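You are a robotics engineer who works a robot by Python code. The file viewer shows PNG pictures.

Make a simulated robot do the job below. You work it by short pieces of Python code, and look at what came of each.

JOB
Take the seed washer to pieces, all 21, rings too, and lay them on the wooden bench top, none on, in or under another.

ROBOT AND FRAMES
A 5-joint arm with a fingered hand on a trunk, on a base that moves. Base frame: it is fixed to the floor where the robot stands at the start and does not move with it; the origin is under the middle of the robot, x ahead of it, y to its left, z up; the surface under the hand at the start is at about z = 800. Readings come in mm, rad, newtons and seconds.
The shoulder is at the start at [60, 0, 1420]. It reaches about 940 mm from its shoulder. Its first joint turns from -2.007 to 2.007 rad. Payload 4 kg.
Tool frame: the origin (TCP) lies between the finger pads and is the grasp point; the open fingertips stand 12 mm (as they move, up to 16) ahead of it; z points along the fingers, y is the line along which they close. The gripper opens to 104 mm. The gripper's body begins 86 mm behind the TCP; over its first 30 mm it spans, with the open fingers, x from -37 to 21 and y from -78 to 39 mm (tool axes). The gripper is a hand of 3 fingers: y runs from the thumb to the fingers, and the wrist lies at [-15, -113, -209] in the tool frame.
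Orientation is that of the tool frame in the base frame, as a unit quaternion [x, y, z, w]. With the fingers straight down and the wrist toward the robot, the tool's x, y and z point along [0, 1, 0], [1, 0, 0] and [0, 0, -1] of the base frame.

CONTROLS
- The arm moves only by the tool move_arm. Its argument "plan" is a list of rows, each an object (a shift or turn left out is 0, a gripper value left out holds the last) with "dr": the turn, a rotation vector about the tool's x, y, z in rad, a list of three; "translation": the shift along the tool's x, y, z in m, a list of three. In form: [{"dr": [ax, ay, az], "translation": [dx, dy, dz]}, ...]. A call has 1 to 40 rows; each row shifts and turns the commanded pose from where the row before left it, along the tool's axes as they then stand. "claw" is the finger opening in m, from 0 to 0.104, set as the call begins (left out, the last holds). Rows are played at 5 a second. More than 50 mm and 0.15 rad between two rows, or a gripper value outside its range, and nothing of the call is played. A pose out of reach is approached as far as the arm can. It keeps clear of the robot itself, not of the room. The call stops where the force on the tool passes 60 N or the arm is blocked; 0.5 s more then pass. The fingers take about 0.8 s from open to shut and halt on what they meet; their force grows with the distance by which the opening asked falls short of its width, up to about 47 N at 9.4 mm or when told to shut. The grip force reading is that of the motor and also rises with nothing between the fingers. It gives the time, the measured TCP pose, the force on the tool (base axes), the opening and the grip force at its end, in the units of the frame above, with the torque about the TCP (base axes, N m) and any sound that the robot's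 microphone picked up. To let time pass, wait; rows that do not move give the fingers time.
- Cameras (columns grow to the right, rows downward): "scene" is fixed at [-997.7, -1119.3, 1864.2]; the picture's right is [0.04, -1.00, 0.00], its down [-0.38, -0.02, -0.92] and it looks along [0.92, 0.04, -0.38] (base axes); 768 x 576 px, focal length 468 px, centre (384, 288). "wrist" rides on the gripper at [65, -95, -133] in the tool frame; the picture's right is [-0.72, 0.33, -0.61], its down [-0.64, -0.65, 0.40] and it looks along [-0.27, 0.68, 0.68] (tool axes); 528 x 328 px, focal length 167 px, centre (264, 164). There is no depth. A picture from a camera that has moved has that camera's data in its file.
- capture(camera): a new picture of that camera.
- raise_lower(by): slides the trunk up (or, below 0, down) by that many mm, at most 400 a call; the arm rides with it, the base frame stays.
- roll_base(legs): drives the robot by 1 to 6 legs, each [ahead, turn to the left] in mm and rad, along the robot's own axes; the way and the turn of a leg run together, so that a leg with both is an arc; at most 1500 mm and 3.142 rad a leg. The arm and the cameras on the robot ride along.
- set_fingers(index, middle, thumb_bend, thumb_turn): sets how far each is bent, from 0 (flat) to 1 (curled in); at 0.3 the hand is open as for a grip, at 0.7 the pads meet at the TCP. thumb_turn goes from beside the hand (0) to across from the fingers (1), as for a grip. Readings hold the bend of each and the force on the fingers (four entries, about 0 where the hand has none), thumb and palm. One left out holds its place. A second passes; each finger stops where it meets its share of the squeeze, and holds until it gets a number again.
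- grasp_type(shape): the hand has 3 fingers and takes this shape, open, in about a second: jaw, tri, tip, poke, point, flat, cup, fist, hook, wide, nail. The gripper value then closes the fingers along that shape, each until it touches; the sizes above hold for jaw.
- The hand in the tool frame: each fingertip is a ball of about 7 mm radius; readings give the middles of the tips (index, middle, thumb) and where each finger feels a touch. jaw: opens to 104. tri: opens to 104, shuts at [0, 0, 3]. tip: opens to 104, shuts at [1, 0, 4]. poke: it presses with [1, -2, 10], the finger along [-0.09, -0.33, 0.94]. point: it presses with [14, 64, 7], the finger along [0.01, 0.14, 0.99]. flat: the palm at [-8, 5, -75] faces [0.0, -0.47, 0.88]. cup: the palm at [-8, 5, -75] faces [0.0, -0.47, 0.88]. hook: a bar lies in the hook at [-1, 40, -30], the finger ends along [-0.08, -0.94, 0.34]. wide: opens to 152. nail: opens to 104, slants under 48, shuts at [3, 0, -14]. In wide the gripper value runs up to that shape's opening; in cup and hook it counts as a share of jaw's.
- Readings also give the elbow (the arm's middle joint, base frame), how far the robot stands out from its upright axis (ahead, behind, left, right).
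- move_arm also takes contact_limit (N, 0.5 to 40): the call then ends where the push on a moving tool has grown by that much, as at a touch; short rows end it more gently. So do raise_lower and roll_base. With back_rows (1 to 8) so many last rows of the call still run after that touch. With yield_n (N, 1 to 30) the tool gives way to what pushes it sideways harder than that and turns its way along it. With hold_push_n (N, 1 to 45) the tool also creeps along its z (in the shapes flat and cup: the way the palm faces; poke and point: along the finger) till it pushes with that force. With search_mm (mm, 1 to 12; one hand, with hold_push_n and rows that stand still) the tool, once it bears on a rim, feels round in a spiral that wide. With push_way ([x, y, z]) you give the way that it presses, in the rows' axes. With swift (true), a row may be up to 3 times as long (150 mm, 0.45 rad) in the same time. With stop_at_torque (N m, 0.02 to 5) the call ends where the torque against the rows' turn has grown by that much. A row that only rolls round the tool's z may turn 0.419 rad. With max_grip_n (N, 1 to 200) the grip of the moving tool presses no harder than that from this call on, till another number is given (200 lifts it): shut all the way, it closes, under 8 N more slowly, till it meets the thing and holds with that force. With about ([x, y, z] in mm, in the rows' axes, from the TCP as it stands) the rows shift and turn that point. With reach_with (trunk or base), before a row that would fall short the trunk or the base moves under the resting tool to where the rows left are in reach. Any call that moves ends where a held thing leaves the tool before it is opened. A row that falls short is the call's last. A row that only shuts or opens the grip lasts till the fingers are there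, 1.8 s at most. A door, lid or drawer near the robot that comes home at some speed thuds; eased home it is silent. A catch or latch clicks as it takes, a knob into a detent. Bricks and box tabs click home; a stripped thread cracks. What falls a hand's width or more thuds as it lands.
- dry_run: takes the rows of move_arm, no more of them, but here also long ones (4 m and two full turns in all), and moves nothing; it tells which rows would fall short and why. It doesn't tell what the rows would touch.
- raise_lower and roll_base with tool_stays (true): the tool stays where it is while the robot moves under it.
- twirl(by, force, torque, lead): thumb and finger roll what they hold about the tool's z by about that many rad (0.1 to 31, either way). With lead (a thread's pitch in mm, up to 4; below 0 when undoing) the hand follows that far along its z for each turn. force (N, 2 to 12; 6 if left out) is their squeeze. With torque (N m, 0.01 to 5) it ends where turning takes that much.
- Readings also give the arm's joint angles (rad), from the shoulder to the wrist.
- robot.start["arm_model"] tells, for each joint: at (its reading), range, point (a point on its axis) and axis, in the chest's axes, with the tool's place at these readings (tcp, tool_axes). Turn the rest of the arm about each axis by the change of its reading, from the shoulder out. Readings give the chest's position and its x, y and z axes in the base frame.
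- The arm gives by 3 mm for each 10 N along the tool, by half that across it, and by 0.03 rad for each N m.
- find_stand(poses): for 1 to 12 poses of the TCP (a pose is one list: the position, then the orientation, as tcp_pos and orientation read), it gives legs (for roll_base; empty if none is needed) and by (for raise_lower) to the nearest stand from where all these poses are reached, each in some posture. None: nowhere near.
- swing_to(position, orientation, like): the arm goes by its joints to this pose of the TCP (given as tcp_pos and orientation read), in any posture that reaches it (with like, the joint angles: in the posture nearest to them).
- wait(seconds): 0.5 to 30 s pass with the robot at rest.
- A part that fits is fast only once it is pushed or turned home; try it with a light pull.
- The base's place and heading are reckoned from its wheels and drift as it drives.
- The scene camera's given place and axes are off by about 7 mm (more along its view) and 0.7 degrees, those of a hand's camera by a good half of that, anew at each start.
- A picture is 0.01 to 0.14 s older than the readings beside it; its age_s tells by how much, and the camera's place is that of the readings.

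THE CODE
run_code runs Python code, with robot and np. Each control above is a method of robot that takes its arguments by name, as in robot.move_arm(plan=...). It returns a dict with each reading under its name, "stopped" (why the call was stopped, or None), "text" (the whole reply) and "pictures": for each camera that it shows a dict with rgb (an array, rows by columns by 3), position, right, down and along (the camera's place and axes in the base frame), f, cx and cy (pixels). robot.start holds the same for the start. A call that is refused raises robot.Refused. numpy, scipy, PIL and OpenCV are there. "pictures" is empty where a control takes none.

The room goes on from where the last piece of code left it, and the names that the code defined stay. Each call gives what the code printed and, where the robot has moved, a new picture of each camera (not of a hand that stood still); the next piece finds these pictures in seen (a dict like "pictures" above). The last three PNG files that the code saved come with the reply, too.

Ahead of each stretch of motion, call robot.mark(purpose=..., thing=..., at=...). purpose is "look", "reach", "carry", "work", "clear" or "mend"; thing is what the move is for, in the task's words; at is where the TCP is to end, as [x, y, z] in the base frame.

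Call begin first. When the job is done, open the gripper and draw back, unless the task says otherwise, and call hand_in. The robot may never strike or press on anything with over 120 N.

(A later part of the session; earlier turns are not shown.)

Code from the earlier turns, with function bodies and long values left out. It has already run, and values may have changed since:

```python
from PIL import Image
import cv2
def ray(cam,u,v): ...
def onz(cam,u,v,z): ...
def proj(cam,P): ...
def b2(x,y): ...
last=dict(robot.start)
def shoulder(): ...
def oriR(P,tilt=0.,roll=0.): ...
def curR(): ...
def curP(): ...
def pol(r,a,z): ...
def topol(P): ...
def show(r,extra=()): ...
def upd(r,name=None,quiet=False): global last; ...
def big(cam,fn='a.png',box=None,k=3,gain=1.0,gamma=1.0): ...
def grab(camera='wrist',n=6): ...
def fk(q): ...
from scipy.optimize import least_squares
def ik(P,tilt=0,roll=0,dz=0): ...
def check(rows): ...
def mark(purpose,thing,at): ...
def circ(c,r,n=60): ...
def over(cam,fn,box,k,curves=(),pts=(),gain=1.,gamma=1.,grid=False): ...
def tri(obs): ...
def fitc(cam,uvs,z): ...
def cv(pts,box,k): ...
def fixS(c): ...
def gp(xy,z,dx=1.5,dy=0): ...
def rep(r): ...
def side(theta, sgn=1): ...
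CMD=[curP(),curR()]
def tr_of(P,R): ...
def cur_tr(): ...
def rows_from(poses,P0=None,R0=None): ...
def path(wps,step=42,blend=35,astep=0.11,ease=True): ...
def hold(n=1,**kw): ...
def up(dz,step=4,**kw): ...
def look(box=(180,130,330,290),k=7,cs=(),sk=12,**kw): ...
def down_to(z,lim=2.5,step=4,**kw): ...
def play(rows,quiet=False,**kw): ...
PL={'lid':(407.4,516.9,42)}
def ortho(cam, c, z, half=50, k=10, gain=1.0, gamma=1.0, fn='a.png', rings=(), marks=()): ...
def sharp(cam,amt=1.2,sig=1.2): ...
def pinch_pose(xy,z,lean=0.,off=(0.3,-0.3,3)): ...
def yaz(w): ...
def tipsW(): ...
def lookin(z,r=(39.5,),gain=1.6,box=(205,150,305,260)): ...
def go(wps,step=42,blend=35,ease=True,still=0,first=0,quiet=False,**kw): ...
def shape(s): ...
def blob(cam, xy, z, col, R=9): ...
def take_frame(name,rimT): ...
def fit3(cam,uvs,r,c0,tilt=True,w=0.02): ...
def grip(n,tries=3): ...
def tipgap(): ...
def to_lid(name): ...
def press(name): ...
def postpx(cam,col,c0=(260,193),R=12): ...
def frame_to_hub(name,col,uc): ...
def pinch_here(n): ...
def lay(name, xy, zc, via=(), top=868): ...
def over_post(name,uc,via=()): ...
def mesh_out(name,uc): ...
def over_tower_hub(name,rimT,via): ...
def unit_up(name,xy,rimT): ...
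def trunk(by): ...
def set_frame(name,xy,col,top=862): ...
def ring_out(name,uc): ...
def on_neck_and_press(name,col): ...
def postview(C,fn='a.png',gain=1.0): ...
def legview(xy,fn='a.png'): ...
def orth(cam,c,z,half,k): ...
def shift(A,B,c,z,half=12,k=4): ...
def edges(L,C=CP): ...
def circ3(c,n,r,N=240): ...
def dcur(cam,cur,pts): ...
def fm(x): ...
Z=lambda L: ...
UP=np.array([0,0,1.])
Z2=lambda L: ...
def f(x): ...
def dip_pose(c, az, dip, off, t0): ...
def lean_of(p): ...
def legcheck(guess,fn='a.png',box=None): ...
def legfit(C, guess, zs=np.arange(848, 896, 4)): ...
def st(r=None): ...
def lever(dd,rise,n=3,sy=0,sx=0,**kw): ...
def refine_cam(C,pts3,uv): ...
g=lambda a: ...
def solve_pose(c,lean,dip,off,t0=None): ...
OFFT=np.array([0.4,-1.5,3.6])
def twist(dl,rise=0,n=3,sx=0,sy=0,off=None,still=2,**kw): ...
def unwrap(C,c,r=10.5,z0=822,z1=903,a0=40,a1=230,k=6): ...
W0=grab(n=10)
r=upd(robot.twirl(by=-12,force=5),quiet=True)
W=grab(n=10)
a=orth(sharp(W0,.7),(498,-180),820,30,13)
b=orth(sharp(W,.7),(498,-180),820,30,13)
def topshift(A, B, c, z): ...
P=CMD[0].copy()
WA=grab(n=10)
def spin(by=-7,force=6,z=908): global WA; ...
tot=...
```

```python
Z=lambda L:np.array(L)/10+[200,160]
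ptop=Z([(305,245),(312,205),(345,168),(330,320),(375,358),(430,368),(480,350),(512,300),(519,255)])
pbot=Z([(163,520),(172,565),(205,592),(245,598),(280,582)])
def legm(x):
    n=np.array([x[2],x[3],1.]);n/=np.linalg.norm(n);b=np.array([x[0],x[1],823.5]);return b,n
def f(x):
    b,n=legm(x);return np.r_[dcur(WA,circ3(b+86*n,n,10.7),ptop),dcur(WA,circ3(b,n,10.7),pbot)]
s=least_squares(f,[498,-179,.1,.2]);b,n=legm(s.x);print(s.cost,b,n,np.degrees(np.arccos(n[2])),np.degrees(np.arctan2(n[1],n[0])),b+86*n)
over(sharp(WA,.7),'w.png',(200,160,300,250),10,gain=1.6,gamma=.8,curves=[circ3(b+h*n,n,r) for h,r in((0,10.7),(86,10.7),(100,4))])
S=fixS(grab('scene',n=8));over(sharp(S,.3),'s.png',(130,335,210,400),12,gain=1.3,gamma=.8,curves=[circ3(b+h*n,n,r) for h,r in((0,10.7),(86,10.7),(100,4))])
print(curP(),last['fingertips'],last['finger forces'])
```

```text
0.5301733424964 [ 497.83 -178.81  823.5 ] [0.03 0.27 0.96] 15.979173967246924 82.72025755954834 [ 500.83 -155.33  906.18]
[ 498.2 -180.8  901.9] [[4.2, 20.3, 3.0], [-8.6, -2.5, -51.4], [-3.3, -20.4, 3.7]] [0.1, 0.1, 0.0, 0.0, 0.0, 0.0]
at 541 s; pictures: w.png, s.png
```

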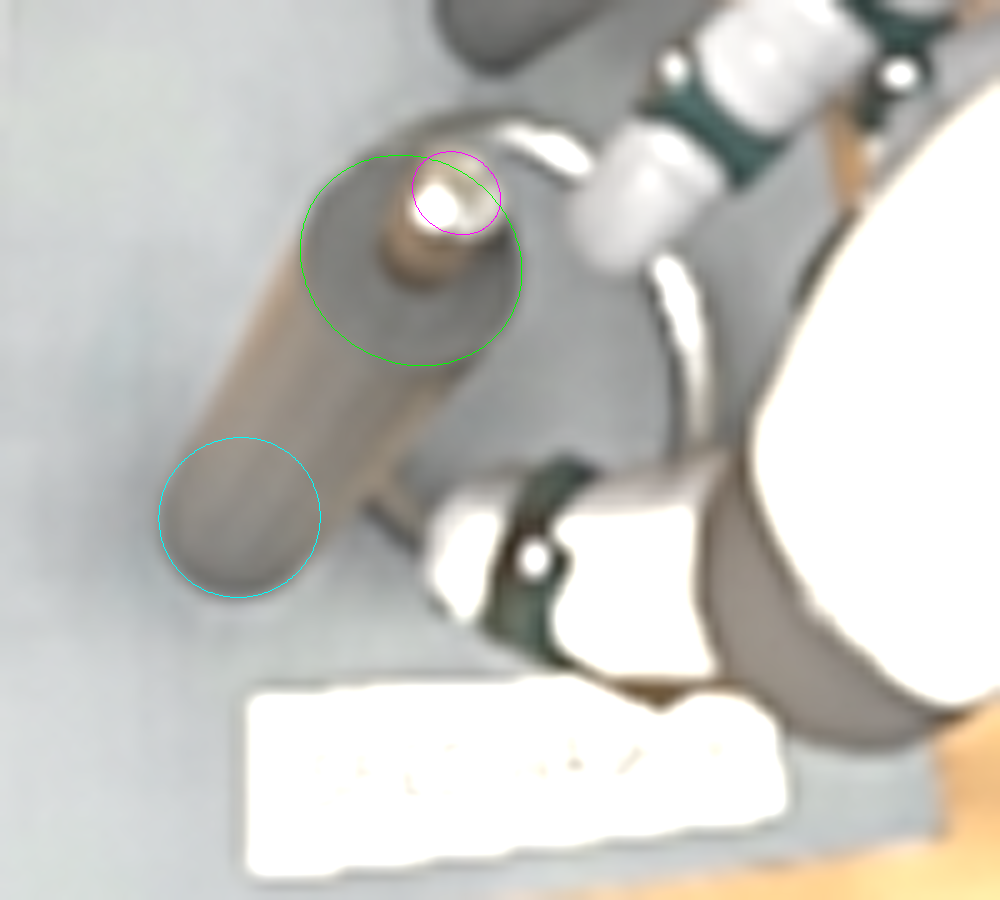

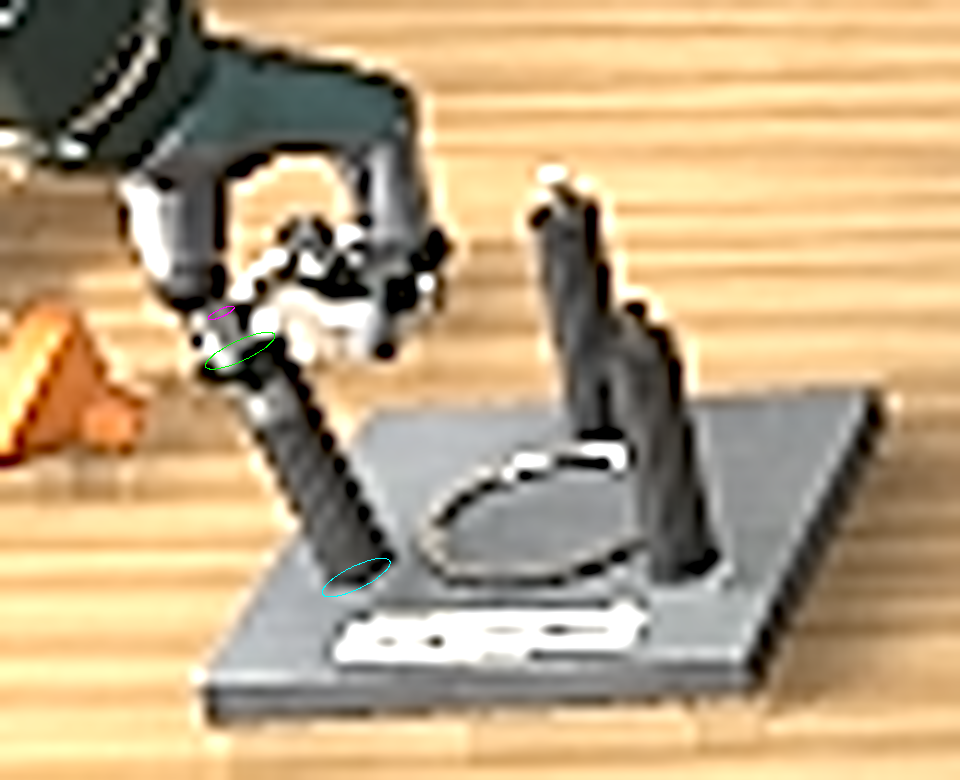

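```python
CMD[:]=[curP(),curR()]
cp=b+73*n;print(cp)
p=solve_pose(cp,0.01,0,OFFT,[0,0.])
mark('reach','leg',list(p[:3]))
go([p],step=10,first=2,claw=0.040,max_grip_n=7)
C=grab(n=8);c=curP()+curR()@OFFT;print(c)
ortho(sharp(C,.7),c[:2]+13*n[:2],906.2,half=30,k=14,gain=1.8,gamma=.9,fn='o.png',rings=(10.7,4))
```

```text
[ 500.38 -158.87  893.68]
t 542.9 tcp [501.2, -161.0, 897.4] err [-0.4 -1.2  0.1] [ 3. -0. -4.] F [0.2, 0.5, 0.0] T [0.02, 0.0, -0.05] w 37.6 ff [0.0, 0.1, 0.0, 0.0, 0.1, 0.0]
[ 499.96 -160.06  893.8 ]
at 543 s; pictures: scene, wrist, o.png
```

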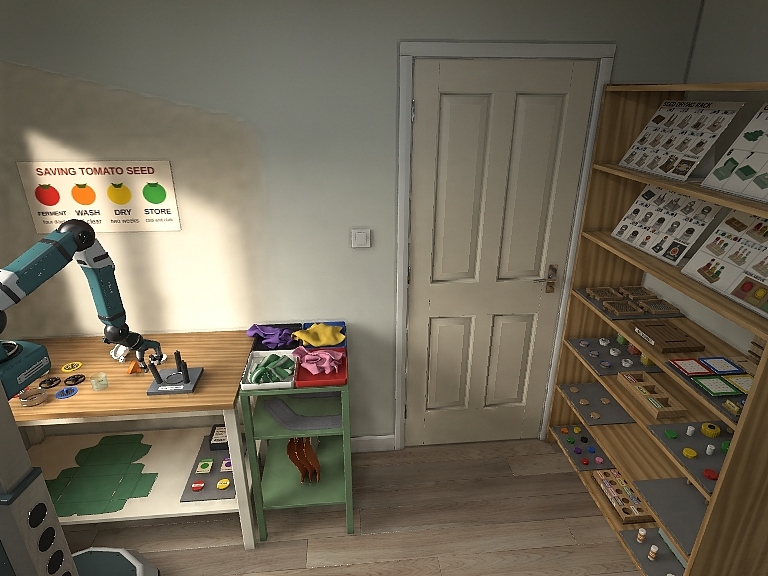

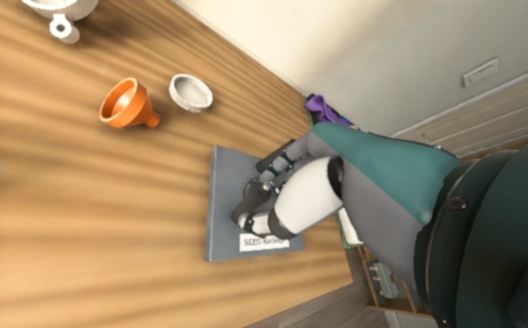

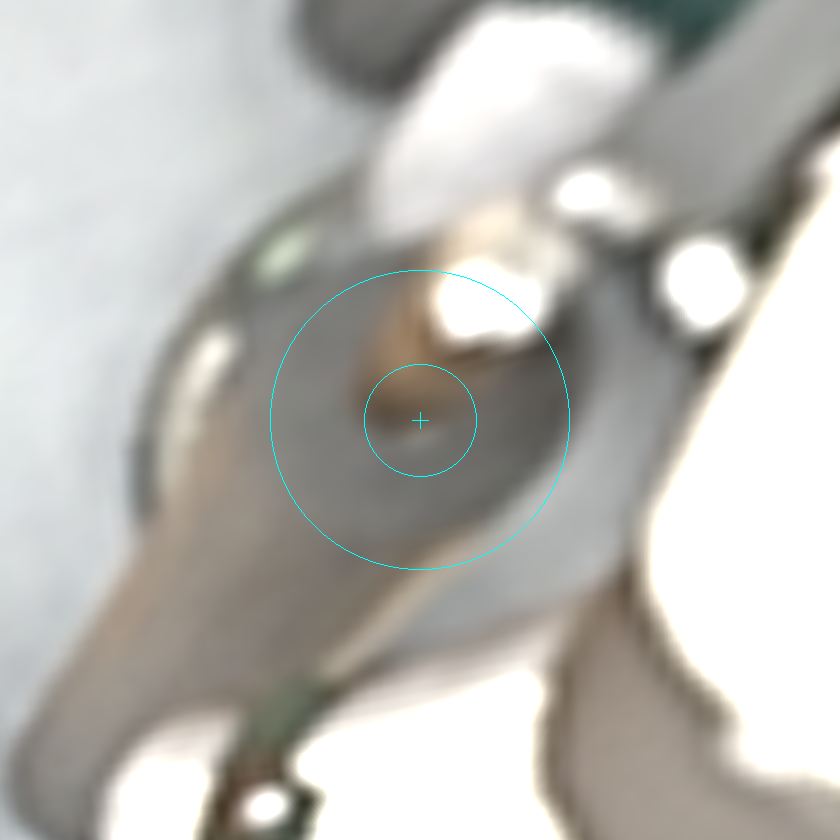

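```python
P=CMD[0].copy()
go([[P[0]+2.2,P[1]+0.4,P[2],0,0]],ease=False,claw=0,max_grip_n=7,still=1)
for k in range(3):
    ff=last['finger forces']
    if min(ff[0],ff[4])>4.5: break
    hold(2,quiet=True)
st()
mark('carry','leg',[482,-20,815])
P=CMD[0].copy()
go([[P[0],P[1]-1,P[2]+18,0,0]],step=4,ease=False,contact_limit=3.5);st()
W=grab(n=8);over(sharp(W,.7),'w.png',(190,160,300,260),9,gain=1.6,gamma=.8)
S=fixS(grab('scene',n=8));over(sharp(S,.3),'s.png',(130,335,210,400),12,gain=1.3,gamma=.8)
```

```text
t 543.8 tcp [503.0, -159.8, 897.1] err [-0.8 -0.4 -0.2] [ 4. -2. -7.] F [-0.5, 0.1, 0.9] T [-0.02, -0.02, -0.01] w 15.2 ff [1.6, 0.1, 0.1, 0.0, 1.5, 0.1]
  !! touch: [[0.6, 10.3, 4.6], -, [-1.0, -11.5, 2.9]]
  !! mean force: [0.13, -0.43, 0.15]
  !! touch: [[0.7, 9.7, 3.3], -, [0.7, -12.2, 1.9]]
  t 544.7 tcp [503.0, -159.9, 897.0] F [0.13, -0.43, 0.15] T [-0.01, -0.01, 0.0] bend [0.65, 0.97, 0.62, 1.0] ff [6.1, 0.0, 0.0, 0.0, 6.3, 0.0] 
   tips [[1.3, 14.4, 4.1], [-7.8, -3.5, -53.5], [0.4, -17.9, 2.6]] touch [[0.7, 9.7, 3.3], None, [0.7, -12.2, 1.9]] None
t 546.2 tcp [505.4, -160.1, 914.5] err [ 1.6  0.3 -0.8] [ 4. -2. -5.] F [0.3, -0.4, -0.2] T [0.01, 0.02, -0.01] w 18.7 ff [6.1, 0.0, 0.1, 0.1, 6.1, 0.1]
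  !! touch: [[1.9, 9.1, 4.1], -, [0.3, -11.9, 2.4]]
  t 546.2 tcp [505.4, -160.1, 914.5] F [0.3, -0.4, -0.2] T [0.01, 0.02, -0.01] bend [0.65, 1.0, 0.62, 1.0] ff [6.1, 0.0, 0.1, 0.1, 6.1, 0.1] 
   tips [[1.3, 14.4, 4.1], [-8.5, -1.7, -59.4], [0.4, -17.9, 2.6]] touch [[1.9, 9.1, 4.1], None, [0.3, -11.9, 2.4]] None
at 546 s; pictures: scene, wrist, w.png, s.png
```

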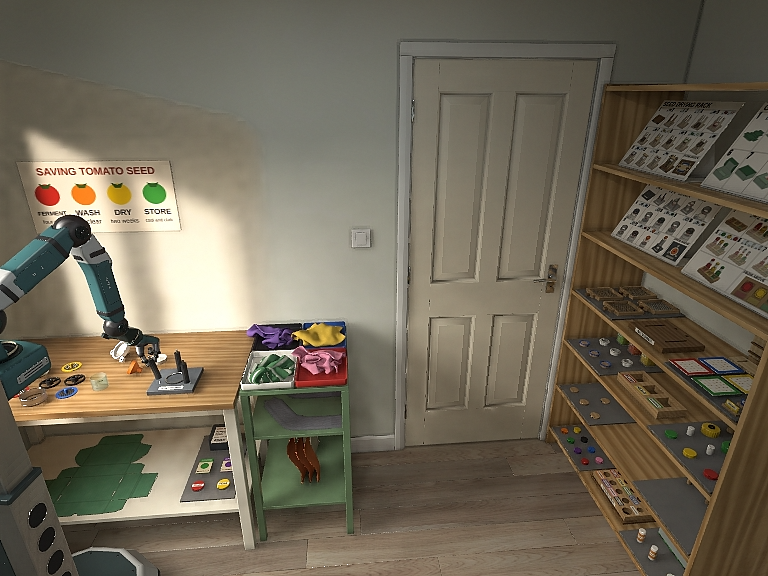

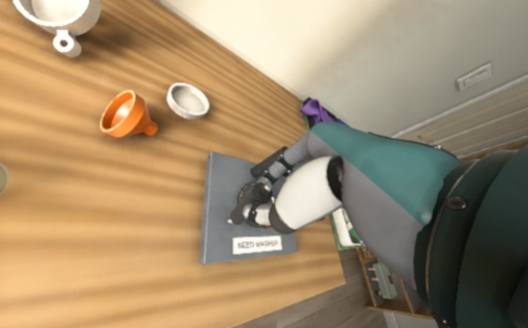

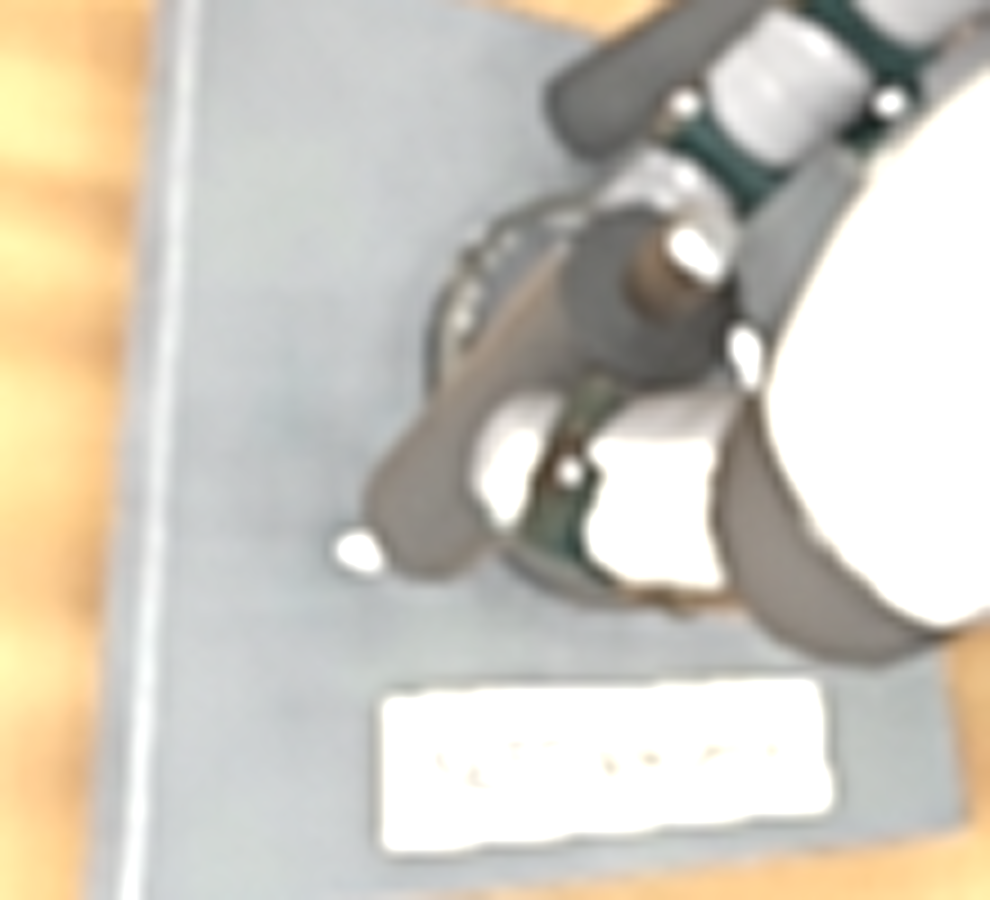

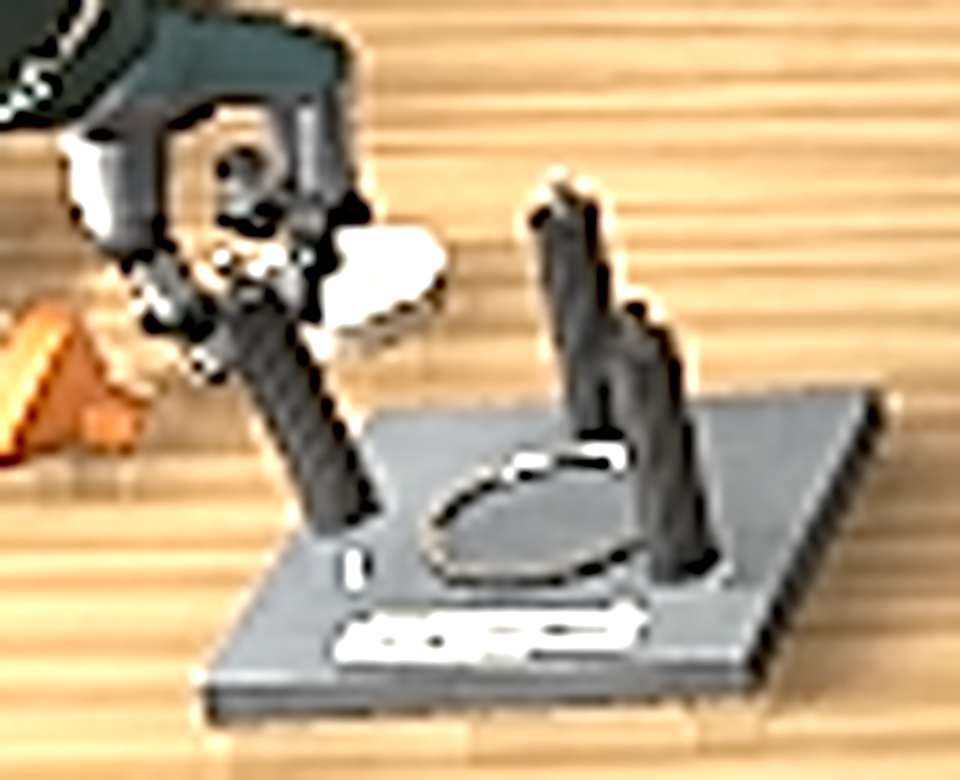

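```python
def laydown(foot,az,h=73.,tilt0=14,zb=800.):
    # foot: where the lower edge is to touch; the leg is laid toward azimuth az
    u=np.array([np.cos(np.radians(az)),np.sin(np.radians(az)),0]);Rr=np.hypot(h,10.7);al=np.arctan2(10.7,h)
    def tcp(th,dr=0):
        c=np.array([foot[0],foot[1],zb])+(Rr+dr)*(np.sin(th)*u+np.cos(th)*UP);return solve_pose(c,0.01,0,OFFT,[0,0.])
    return tcp,np.radians(tilt0)-al,np.pi/2-al
tcp,th0,th1=laydown((474,-106),80)
mark('carry','leg',list(tcp(th1)[:3]))
P=CMD[0].copy();p0=tcp(th0)
go([[P[0]-4,P[1]+20,P[2]+2,0,0],[p0[0],p0[1],p0[2]+22,0,0],[p0[0],p0[1],p0[2]+7,0,0]],step=22,blend=20)
down_to(p0[2]-6,lim=1.5,step=3);st()
W=grab(n=8);over(sharp(W,.7),'w.png',(190,160,300,260),9,gain=1.3,gamma=.8)
print(p0)
```

```text
t 548.0 tcp [477.8, -100.5, 883.6] err [ 1.2 -0.9 -0.4] [ 3. -0. -3.] F [0.6, -0.2, 0.7] T [0.02, 0.03, -0.04] w 17.3 ff [5.7, 0.0, 0.1, 0.0, 5.7, 0.0]
  !! touch: [[0.2, 9.9, 4.1], -, [-1.2, -11.8, 1.8]]
t 549.6 tcp [478.0, -99.7, 873.7] err [0.8 0.4 0. ] [ 2. -3. -2.] F [-0.2, -0.1, 0.5] T [0.0, 0.0, 0.0] w 17.5 ff [6.5, 0.1, 0.1, 0.1, 6.4, 0.0]
  !! touch: [[1.4, 10.3, 3.5], -, [-0.4, -12.3, 2.7]]
  !! stopped in row 5: the force on the tool changed by as much as was asked; the commanded pose now lies on the row's line, as far along as the tool got
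  t 549.6 tcp [478.0, -99.7, 873.7] F [-0.2, -0.1, 0.5] T [0.0, 0.0, 0.0] bend [0.64, 1.0, 0.62, 1.0] ff [6.5, 0.1, 0.1, 0.1, 6.4, 0.0] 
   tips [[0.1, 14.6, 4.1], [-8.5, -1.7, -59.4], [1.5, -16.7, 3.5]] touch [[1.4, 10.3, 3.5], None, [-0.4, -12.3, 2.7]] None
[476.6  -99.62 877.02   0.     0.  ]
at 550 s; pictures: scene, wrist, w.png
```

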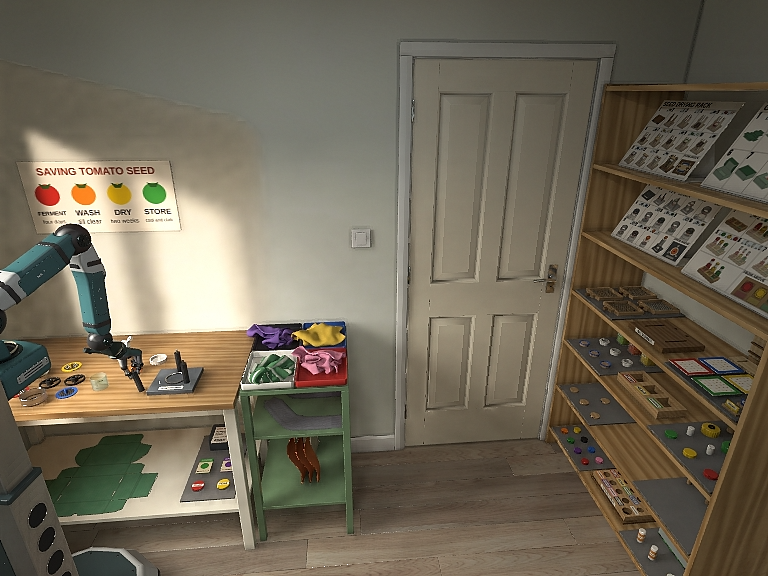

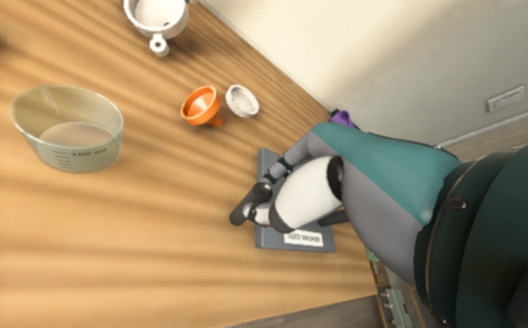

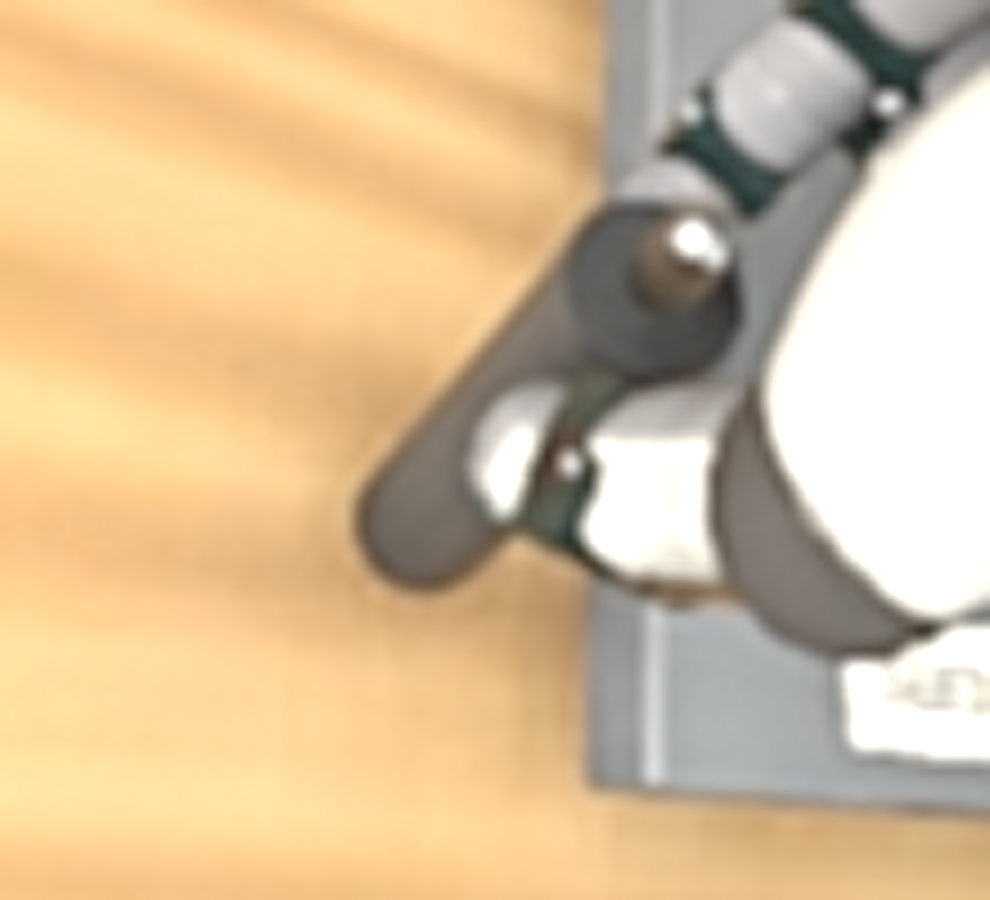

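```python
def arc(az,h,tilt0,zb=799.,n=9,**kw):
    u=np.array([np.cos(np.radians(az)),np.sin(np.radians(az)),0]);al=np.arctan2(10.7,h);th0=np.radians(tilt0)-al;th1=np.pi/2-al
    c0=CMD[0]+CMD[1]@OFFT;Rr=(c0[2]-zb)/np.cos(th0);foot=c0-Rr*(np.sin(th0)*u+np.cos(th0)*UP)
    ps=[]
    for th in np.linspace(th0,th1,n+1)[1:]:
        p=solve_pose(foot+Rr*(np.sin(th)*u+np.cos(th)*UP),0.01,0,OFFT,[0,0.]);ps.append((p[:3],oriR(p[:3],*p[3:])))
    print('foot',np.round(foot),'end',np.round(ps[-1][0],1))
    rows=rows_from(ps);check(rows);play(rows,**kw)
arc(80,71,14,contact_limit=4);st()
W=grab(n=8);over(sharp(W,.7),'w.png',(190,150,320,260),8,gain=1.3,gamma=.8)
S=fixS(grab('scene',n=8));over(sharp(S,.3),'s.png',(100,345,180,405),12,gain=1.3,gamma=.8)
```

```text
foot [ 475. -106.  799.] end [488.4 -37.  813.2]
t 553.8 tcp [488.2, -36.9, 813.9] err [-0.2  0.1  0.7] [ 3.  3. -5.] F [0.3, 1.1, 1.1] T [-0.01, 0.06, 0.01] w 17.4 ff [6.3, 0.0, 0.0, 0.0, 6.3, 0.0]
  !! touch: [[-0.2, 9.2, 3.7], -, [0.2, -11.8, 2.6]]
  t 553.8 tcp [488.2, -36.9, 813.9] F [0.3, 1.1, 1.1] T [-0.01, 0.06, 0.01] bend [0.64, 1.0, 0.62, 1.0] ff [6.3, 0.0, 0.0, 0.0, 6.3, 0.0] 
   tips [[0.1, 14.6, 4.1], [-8.5, -1.7, -59.4], [1.5, -16.7, 3.5]] touch [[-0.2, 9.2, 3.7], None, [0.2, -11.8, 2.6]] None
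at 554 s; pictures: scene, wrist, w.png, s.png
```

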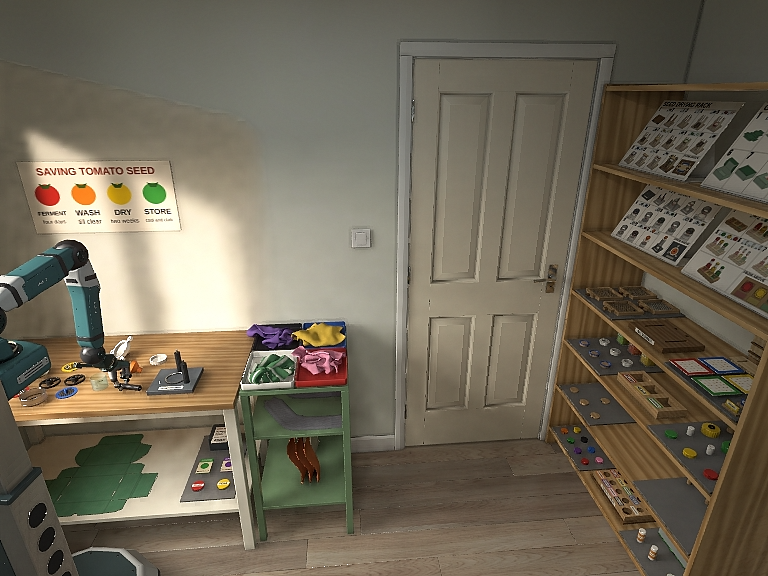

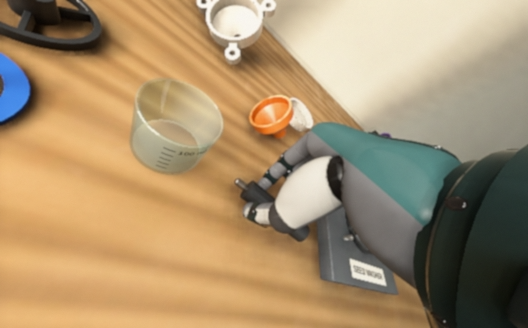

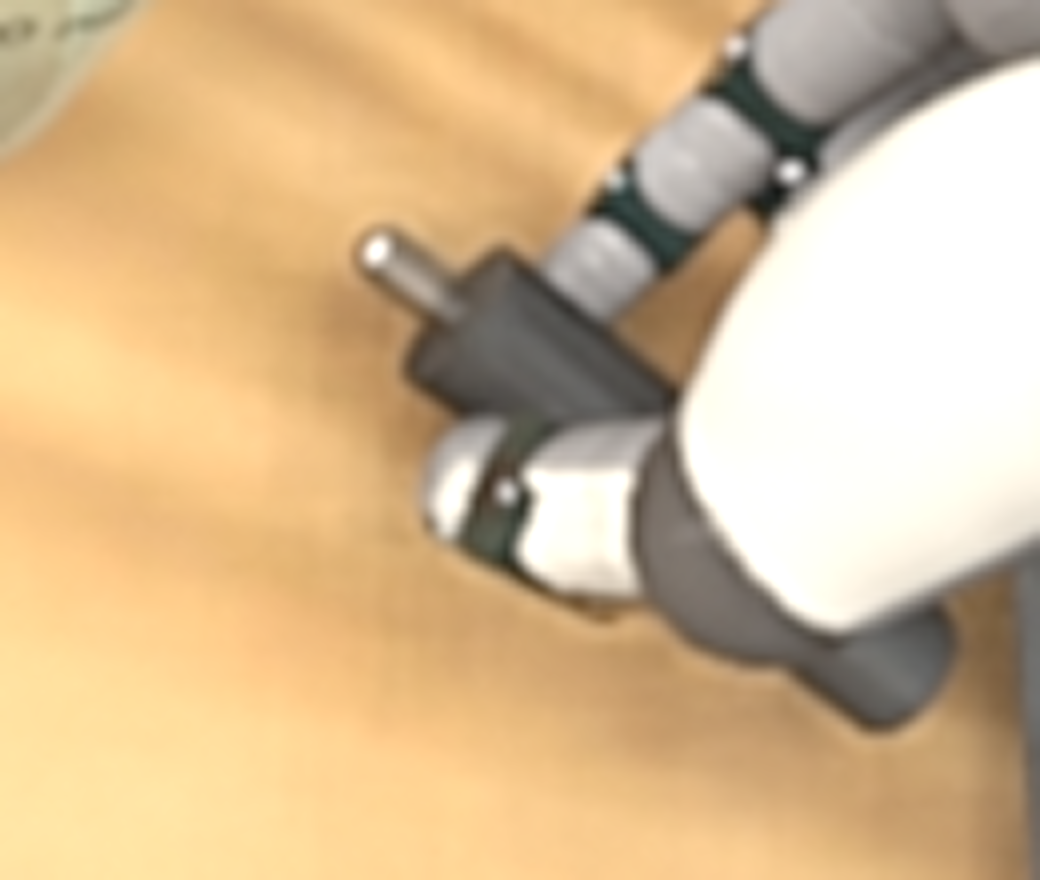

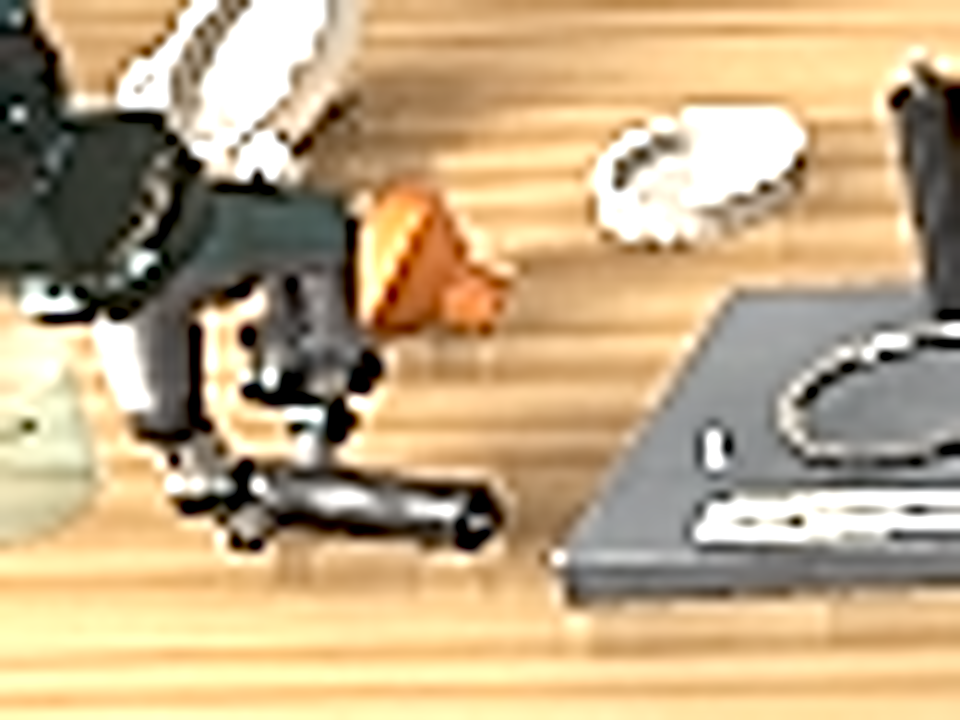

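```python
PL['leg1']=(483,-62)
P=CMD[0].copy()
mark('clear','leg',[P[0],P[1],850])
go([[P[0],P[1],P[2]+24,0,0]],step=12,first=3,claw=0.027,ease=False)
L2=np.array([514.2,-278.8]);p=solve_pose(np.r_[L2,895],35,0,OFFT)
mark('reach','leg',list(p[:3]))
go([[P[0]+3,P[1]-40,890,*(0.2*p[3:])],[p[0]-8,p[1]+45,945,*(0.9*p[3:])],[p[0],p[1],935,*p[3:]],p],step=42,blend=30,claw=0.040)
c=curP()+curR()@OFFT;print(c)
C,box=legcheck(c[:2])
ortho(sharp(C,.7),c[:2],905.5,half=30,k=14,gain=1.6,gamma=.8,fn='o.png',rings=(10.7,))
```

```text
t 555.9 tcp [488.5, -37.4, 836.6] err [ 0.1 -0.4 -0.6] [ 3.  3. -5.] F [0.3, 0.6, -0.1] T [0.0, -0.02, 0.02] w 26.7 ff [0.1, 0.0, 0.0, 0.1, 0.0, 0.1]
t 559.2 tcp [511.1, -282.6, 897.8] err [-1.2 -1.7  0.1] [-2.  0. -1.] F [0.1, -0.2, -1.0] T [0.03, 0.01, 0.01] w 39.4 ff [0.0, 0.0, 0.0, 0.1, 0.0, 0.0]
[ 512.95 -280.48  895.08]
tips centre [ 513.3 -281.3  894.7] box (211, 155, 301, 265)
at 559 s; pictures: scene, wrist, a.png, o.png
```

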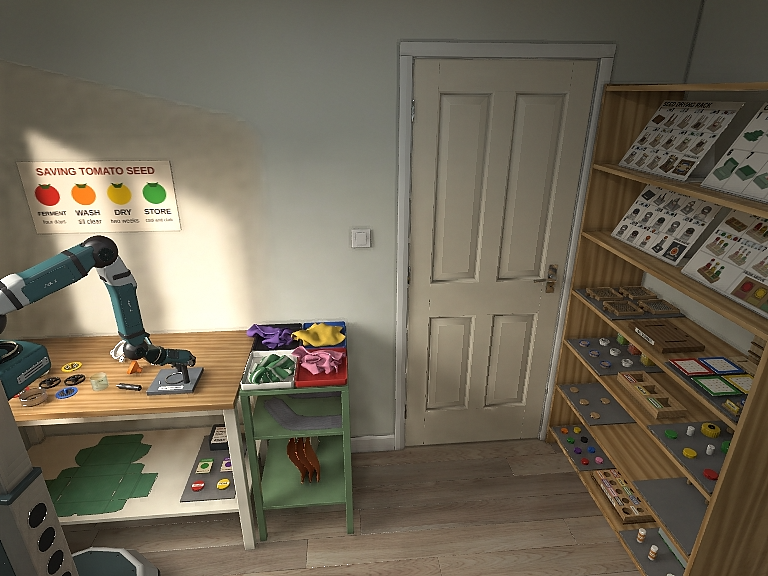

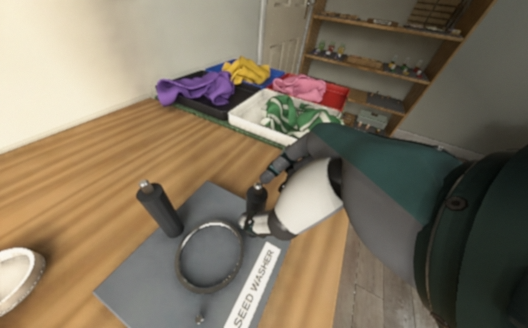

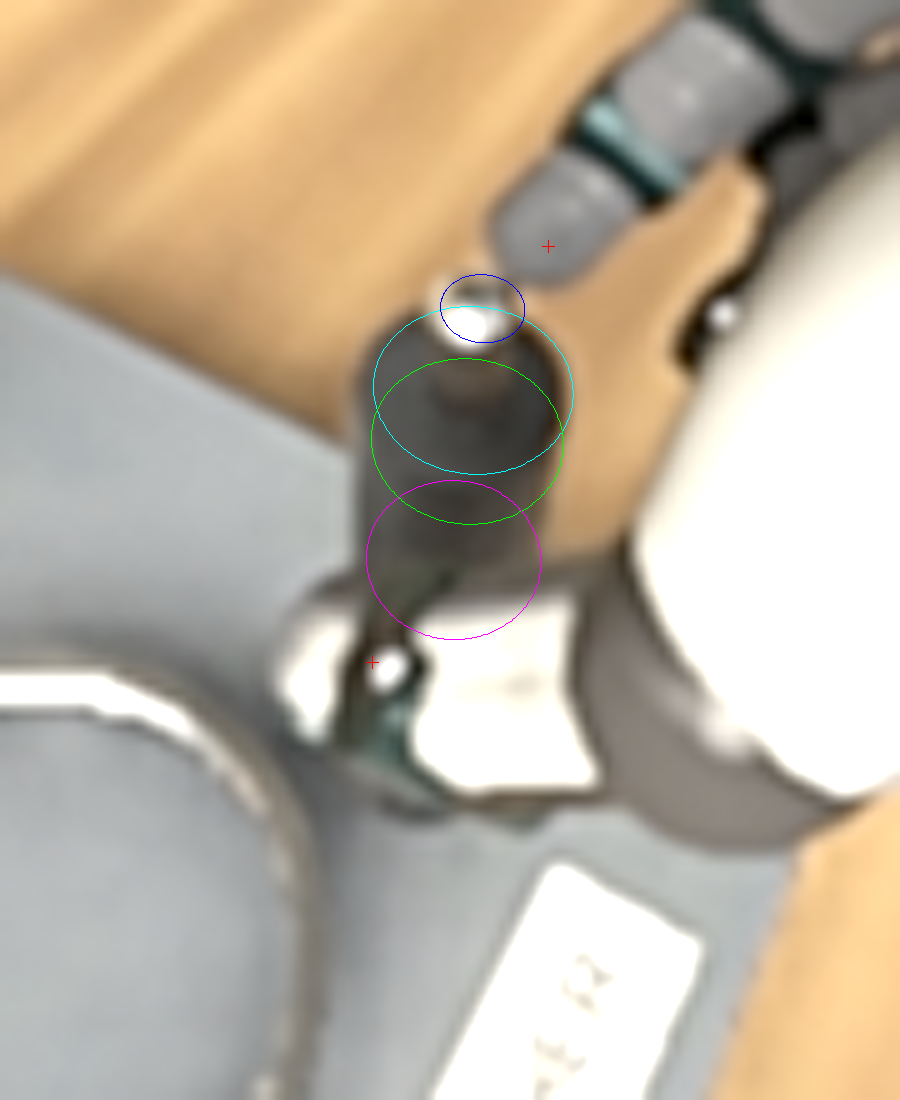

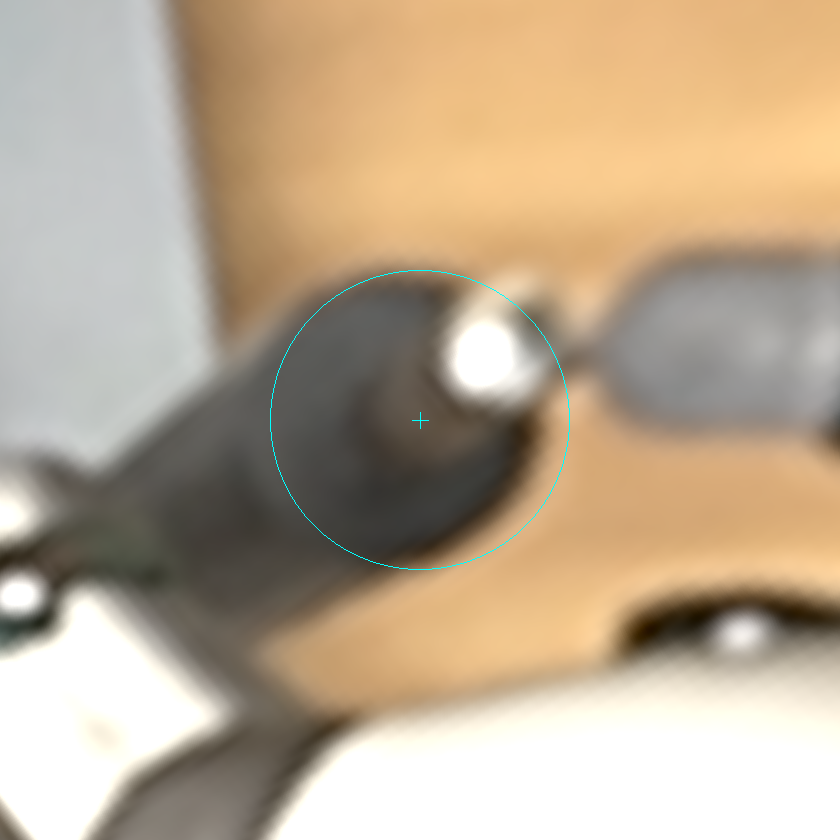

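```python
mark('work','leg',[515,-280,898])
twist(0,n=1,sx=0.7,sy=-1,claw=0,max_grip_n=38,still=1)
for k in range(3):
    ff=last['finger forces']
    if min(ff[0],ff[4])>30: break
    hold(2,quiet=True)
st();W0=grab(n=6)
twist(-22,rise=-1.5,n=6,still=2)
```

```text
!! touch: [-, -, [0.9, -12.6, 2.3]]
lean 35.0 az -73.1
  t 560.1 tcp [513.1, -281.3, 898.4] F [-0.9, -0.3, -0.1] T [0.0, 0.01, 0.01] bend [0.62, 0.93, 0.6, 1.0] ff [0.0, 0.0, 0.1, 0.0, 0.8, 0.1] 
   tips [[1.6, 16.9, 3.8], [-9.1, -4.6, -48.6], [-0.3, -21.3, 3.4]] touch [None, None, [0.9, -12.6, 2.3]] None
  !! mean force: [0.21, 0.57, 0.26]
  !! touch: [[1.4, 8.6, 4.2], -, [0.5, -12.1, 3.0]]
  t 561.0 tcp [513.3, -280.6, 897.7] F [0.21, 0.57, 0.26] T [0.03, 0.0, 0.05] bend [0.66, 0.96, 0.62, 1.0] ff [34.3, 0.0, 0.0, 0.0, 35.6, 0.0] 
   tips [[0.7, 10.3, 3.8], [-8.7, -3.8, -51.2], [-0.4, -17.4, 2.1]] touch [[1.4, 8.6, 4.2], None, [0.5, -12.1, 3.0]] None
  !! mean force: [2.68, 1.09, -0.11]
  !! touch: [[1.4, 6.8, 2.4], -, [2.2, -13.2, 1.8]]
lean 13.0 az -51.2
  t 563.1 tcp [516.7, -279.1, 898.1] F [2.68, 1.09, -0.11] T [-0.01, -0.08, 0.01] bend [0.67, 1.0, 0.62, 1.0] ff [23.8, 0.0, 0.0, 0.1, 23.6, 0.0] 
   tips [[2.3, 9.9, 3.9], [-8.2, -3.0, -58.9], [3.7, -17.4, 1.7]] touch [[1.4, 6.8, 2.4], None, [2.2, -13.2, 1.8]] None
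at 563 s; pictures: scene, wrist
```

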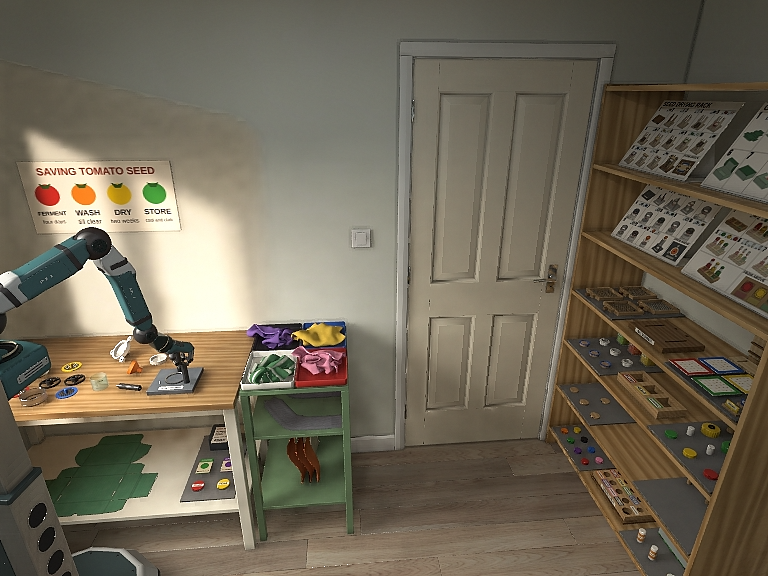

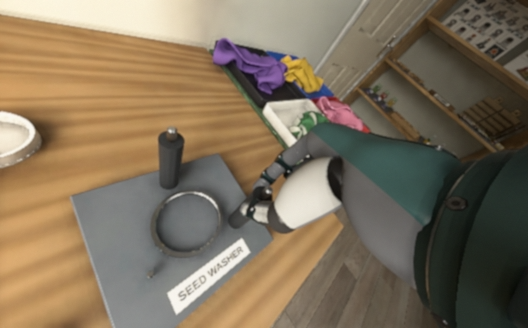

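```python
twist(-13,rise=0,n=4,sx=0.8,still=0,max_grip_n=10)
WA=grab(n=10);WR0=WA
c=curP()+curR()@OFFT;print(c)
ortho(sharp(WA,.7),c[:2],905.5,half=30,k=14,gain=1.6,gamma=.8,fn='o.png',rings=(10.7,))
def rise2(A,B,c,z):
    # as topshift, with the plate's shift taken from the collar
    k=10;half=16;a=orth(A,c,z,half,k).mean(2);b=orth(B,c,z,half,k).mean(2)
    i,j=np.mgrid[0:320,0:320];X=half-(i+.5)/k;Y=half-(j+.5)/k
    d=np.array(A['position'][:2])-c;hz=A['position'][2]-z;D=np.linalg.norm(d);d/=D
    m=((np.hypot(X,Y)<13)&(X*d[0]+Y*d[1]>-1)&(Y>-2)&(X>-4)).astype(np.uint8)
    M=np.eye(2,3,dtype=np.float32)
    cc,M=cv2.findTransformECC(np.clip(a,0,110),np.clip(b,0,110),M,cv2.MOTION_TRANSLATION,(3,200,1e-6),m,3)
    s=np.array([-M[1,2]/k,-M[0,2]/k]);ps=shift(A,B,REFP,820,half=18)
    return round(float(-(s-ps[:2])@d*hz/D),2),np.round(s,2),ps,round(cc,3)
topshift=rise2;REFP=(470,-200)
d=spin(z=906)
```

```text
!! touch: [[-1.1, 6.7, 4.4], -, [1.4, -13.1, 3.0]]
lean -0.0 az -33.3
  t 564.4 tcp [516.8, -277.3, 897.8] F [5.7, 6.1, 0.4] T [0.04, -0.06, -0.05] bend [0.67, 1.0, 0.62, 0.99] ff [9.5, 0.0, 0.0, 0.1, 12.3, 0.0] 
   tips [[1.0, 11.1, 4.2], [-8.2, -3.0, -58.9], [5.5, -17.9, 2.7]] touch [[-1.1, 6.7, 4.4], None, [1.4, -13.1, 3.0]] None
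[ 515.77 -276.12  894.21]
fingers rolled: -1.361 | strokes: 3 | stopped: it turns too hard, or the strokes slip, at about 0.07 N m  []
  no fit OpenCV(4.12.0) /io/opencv/modules/video/src/ecc.cpp:589: err
at 571 s; pictures: scene, wrist, o.png, o2.png
```

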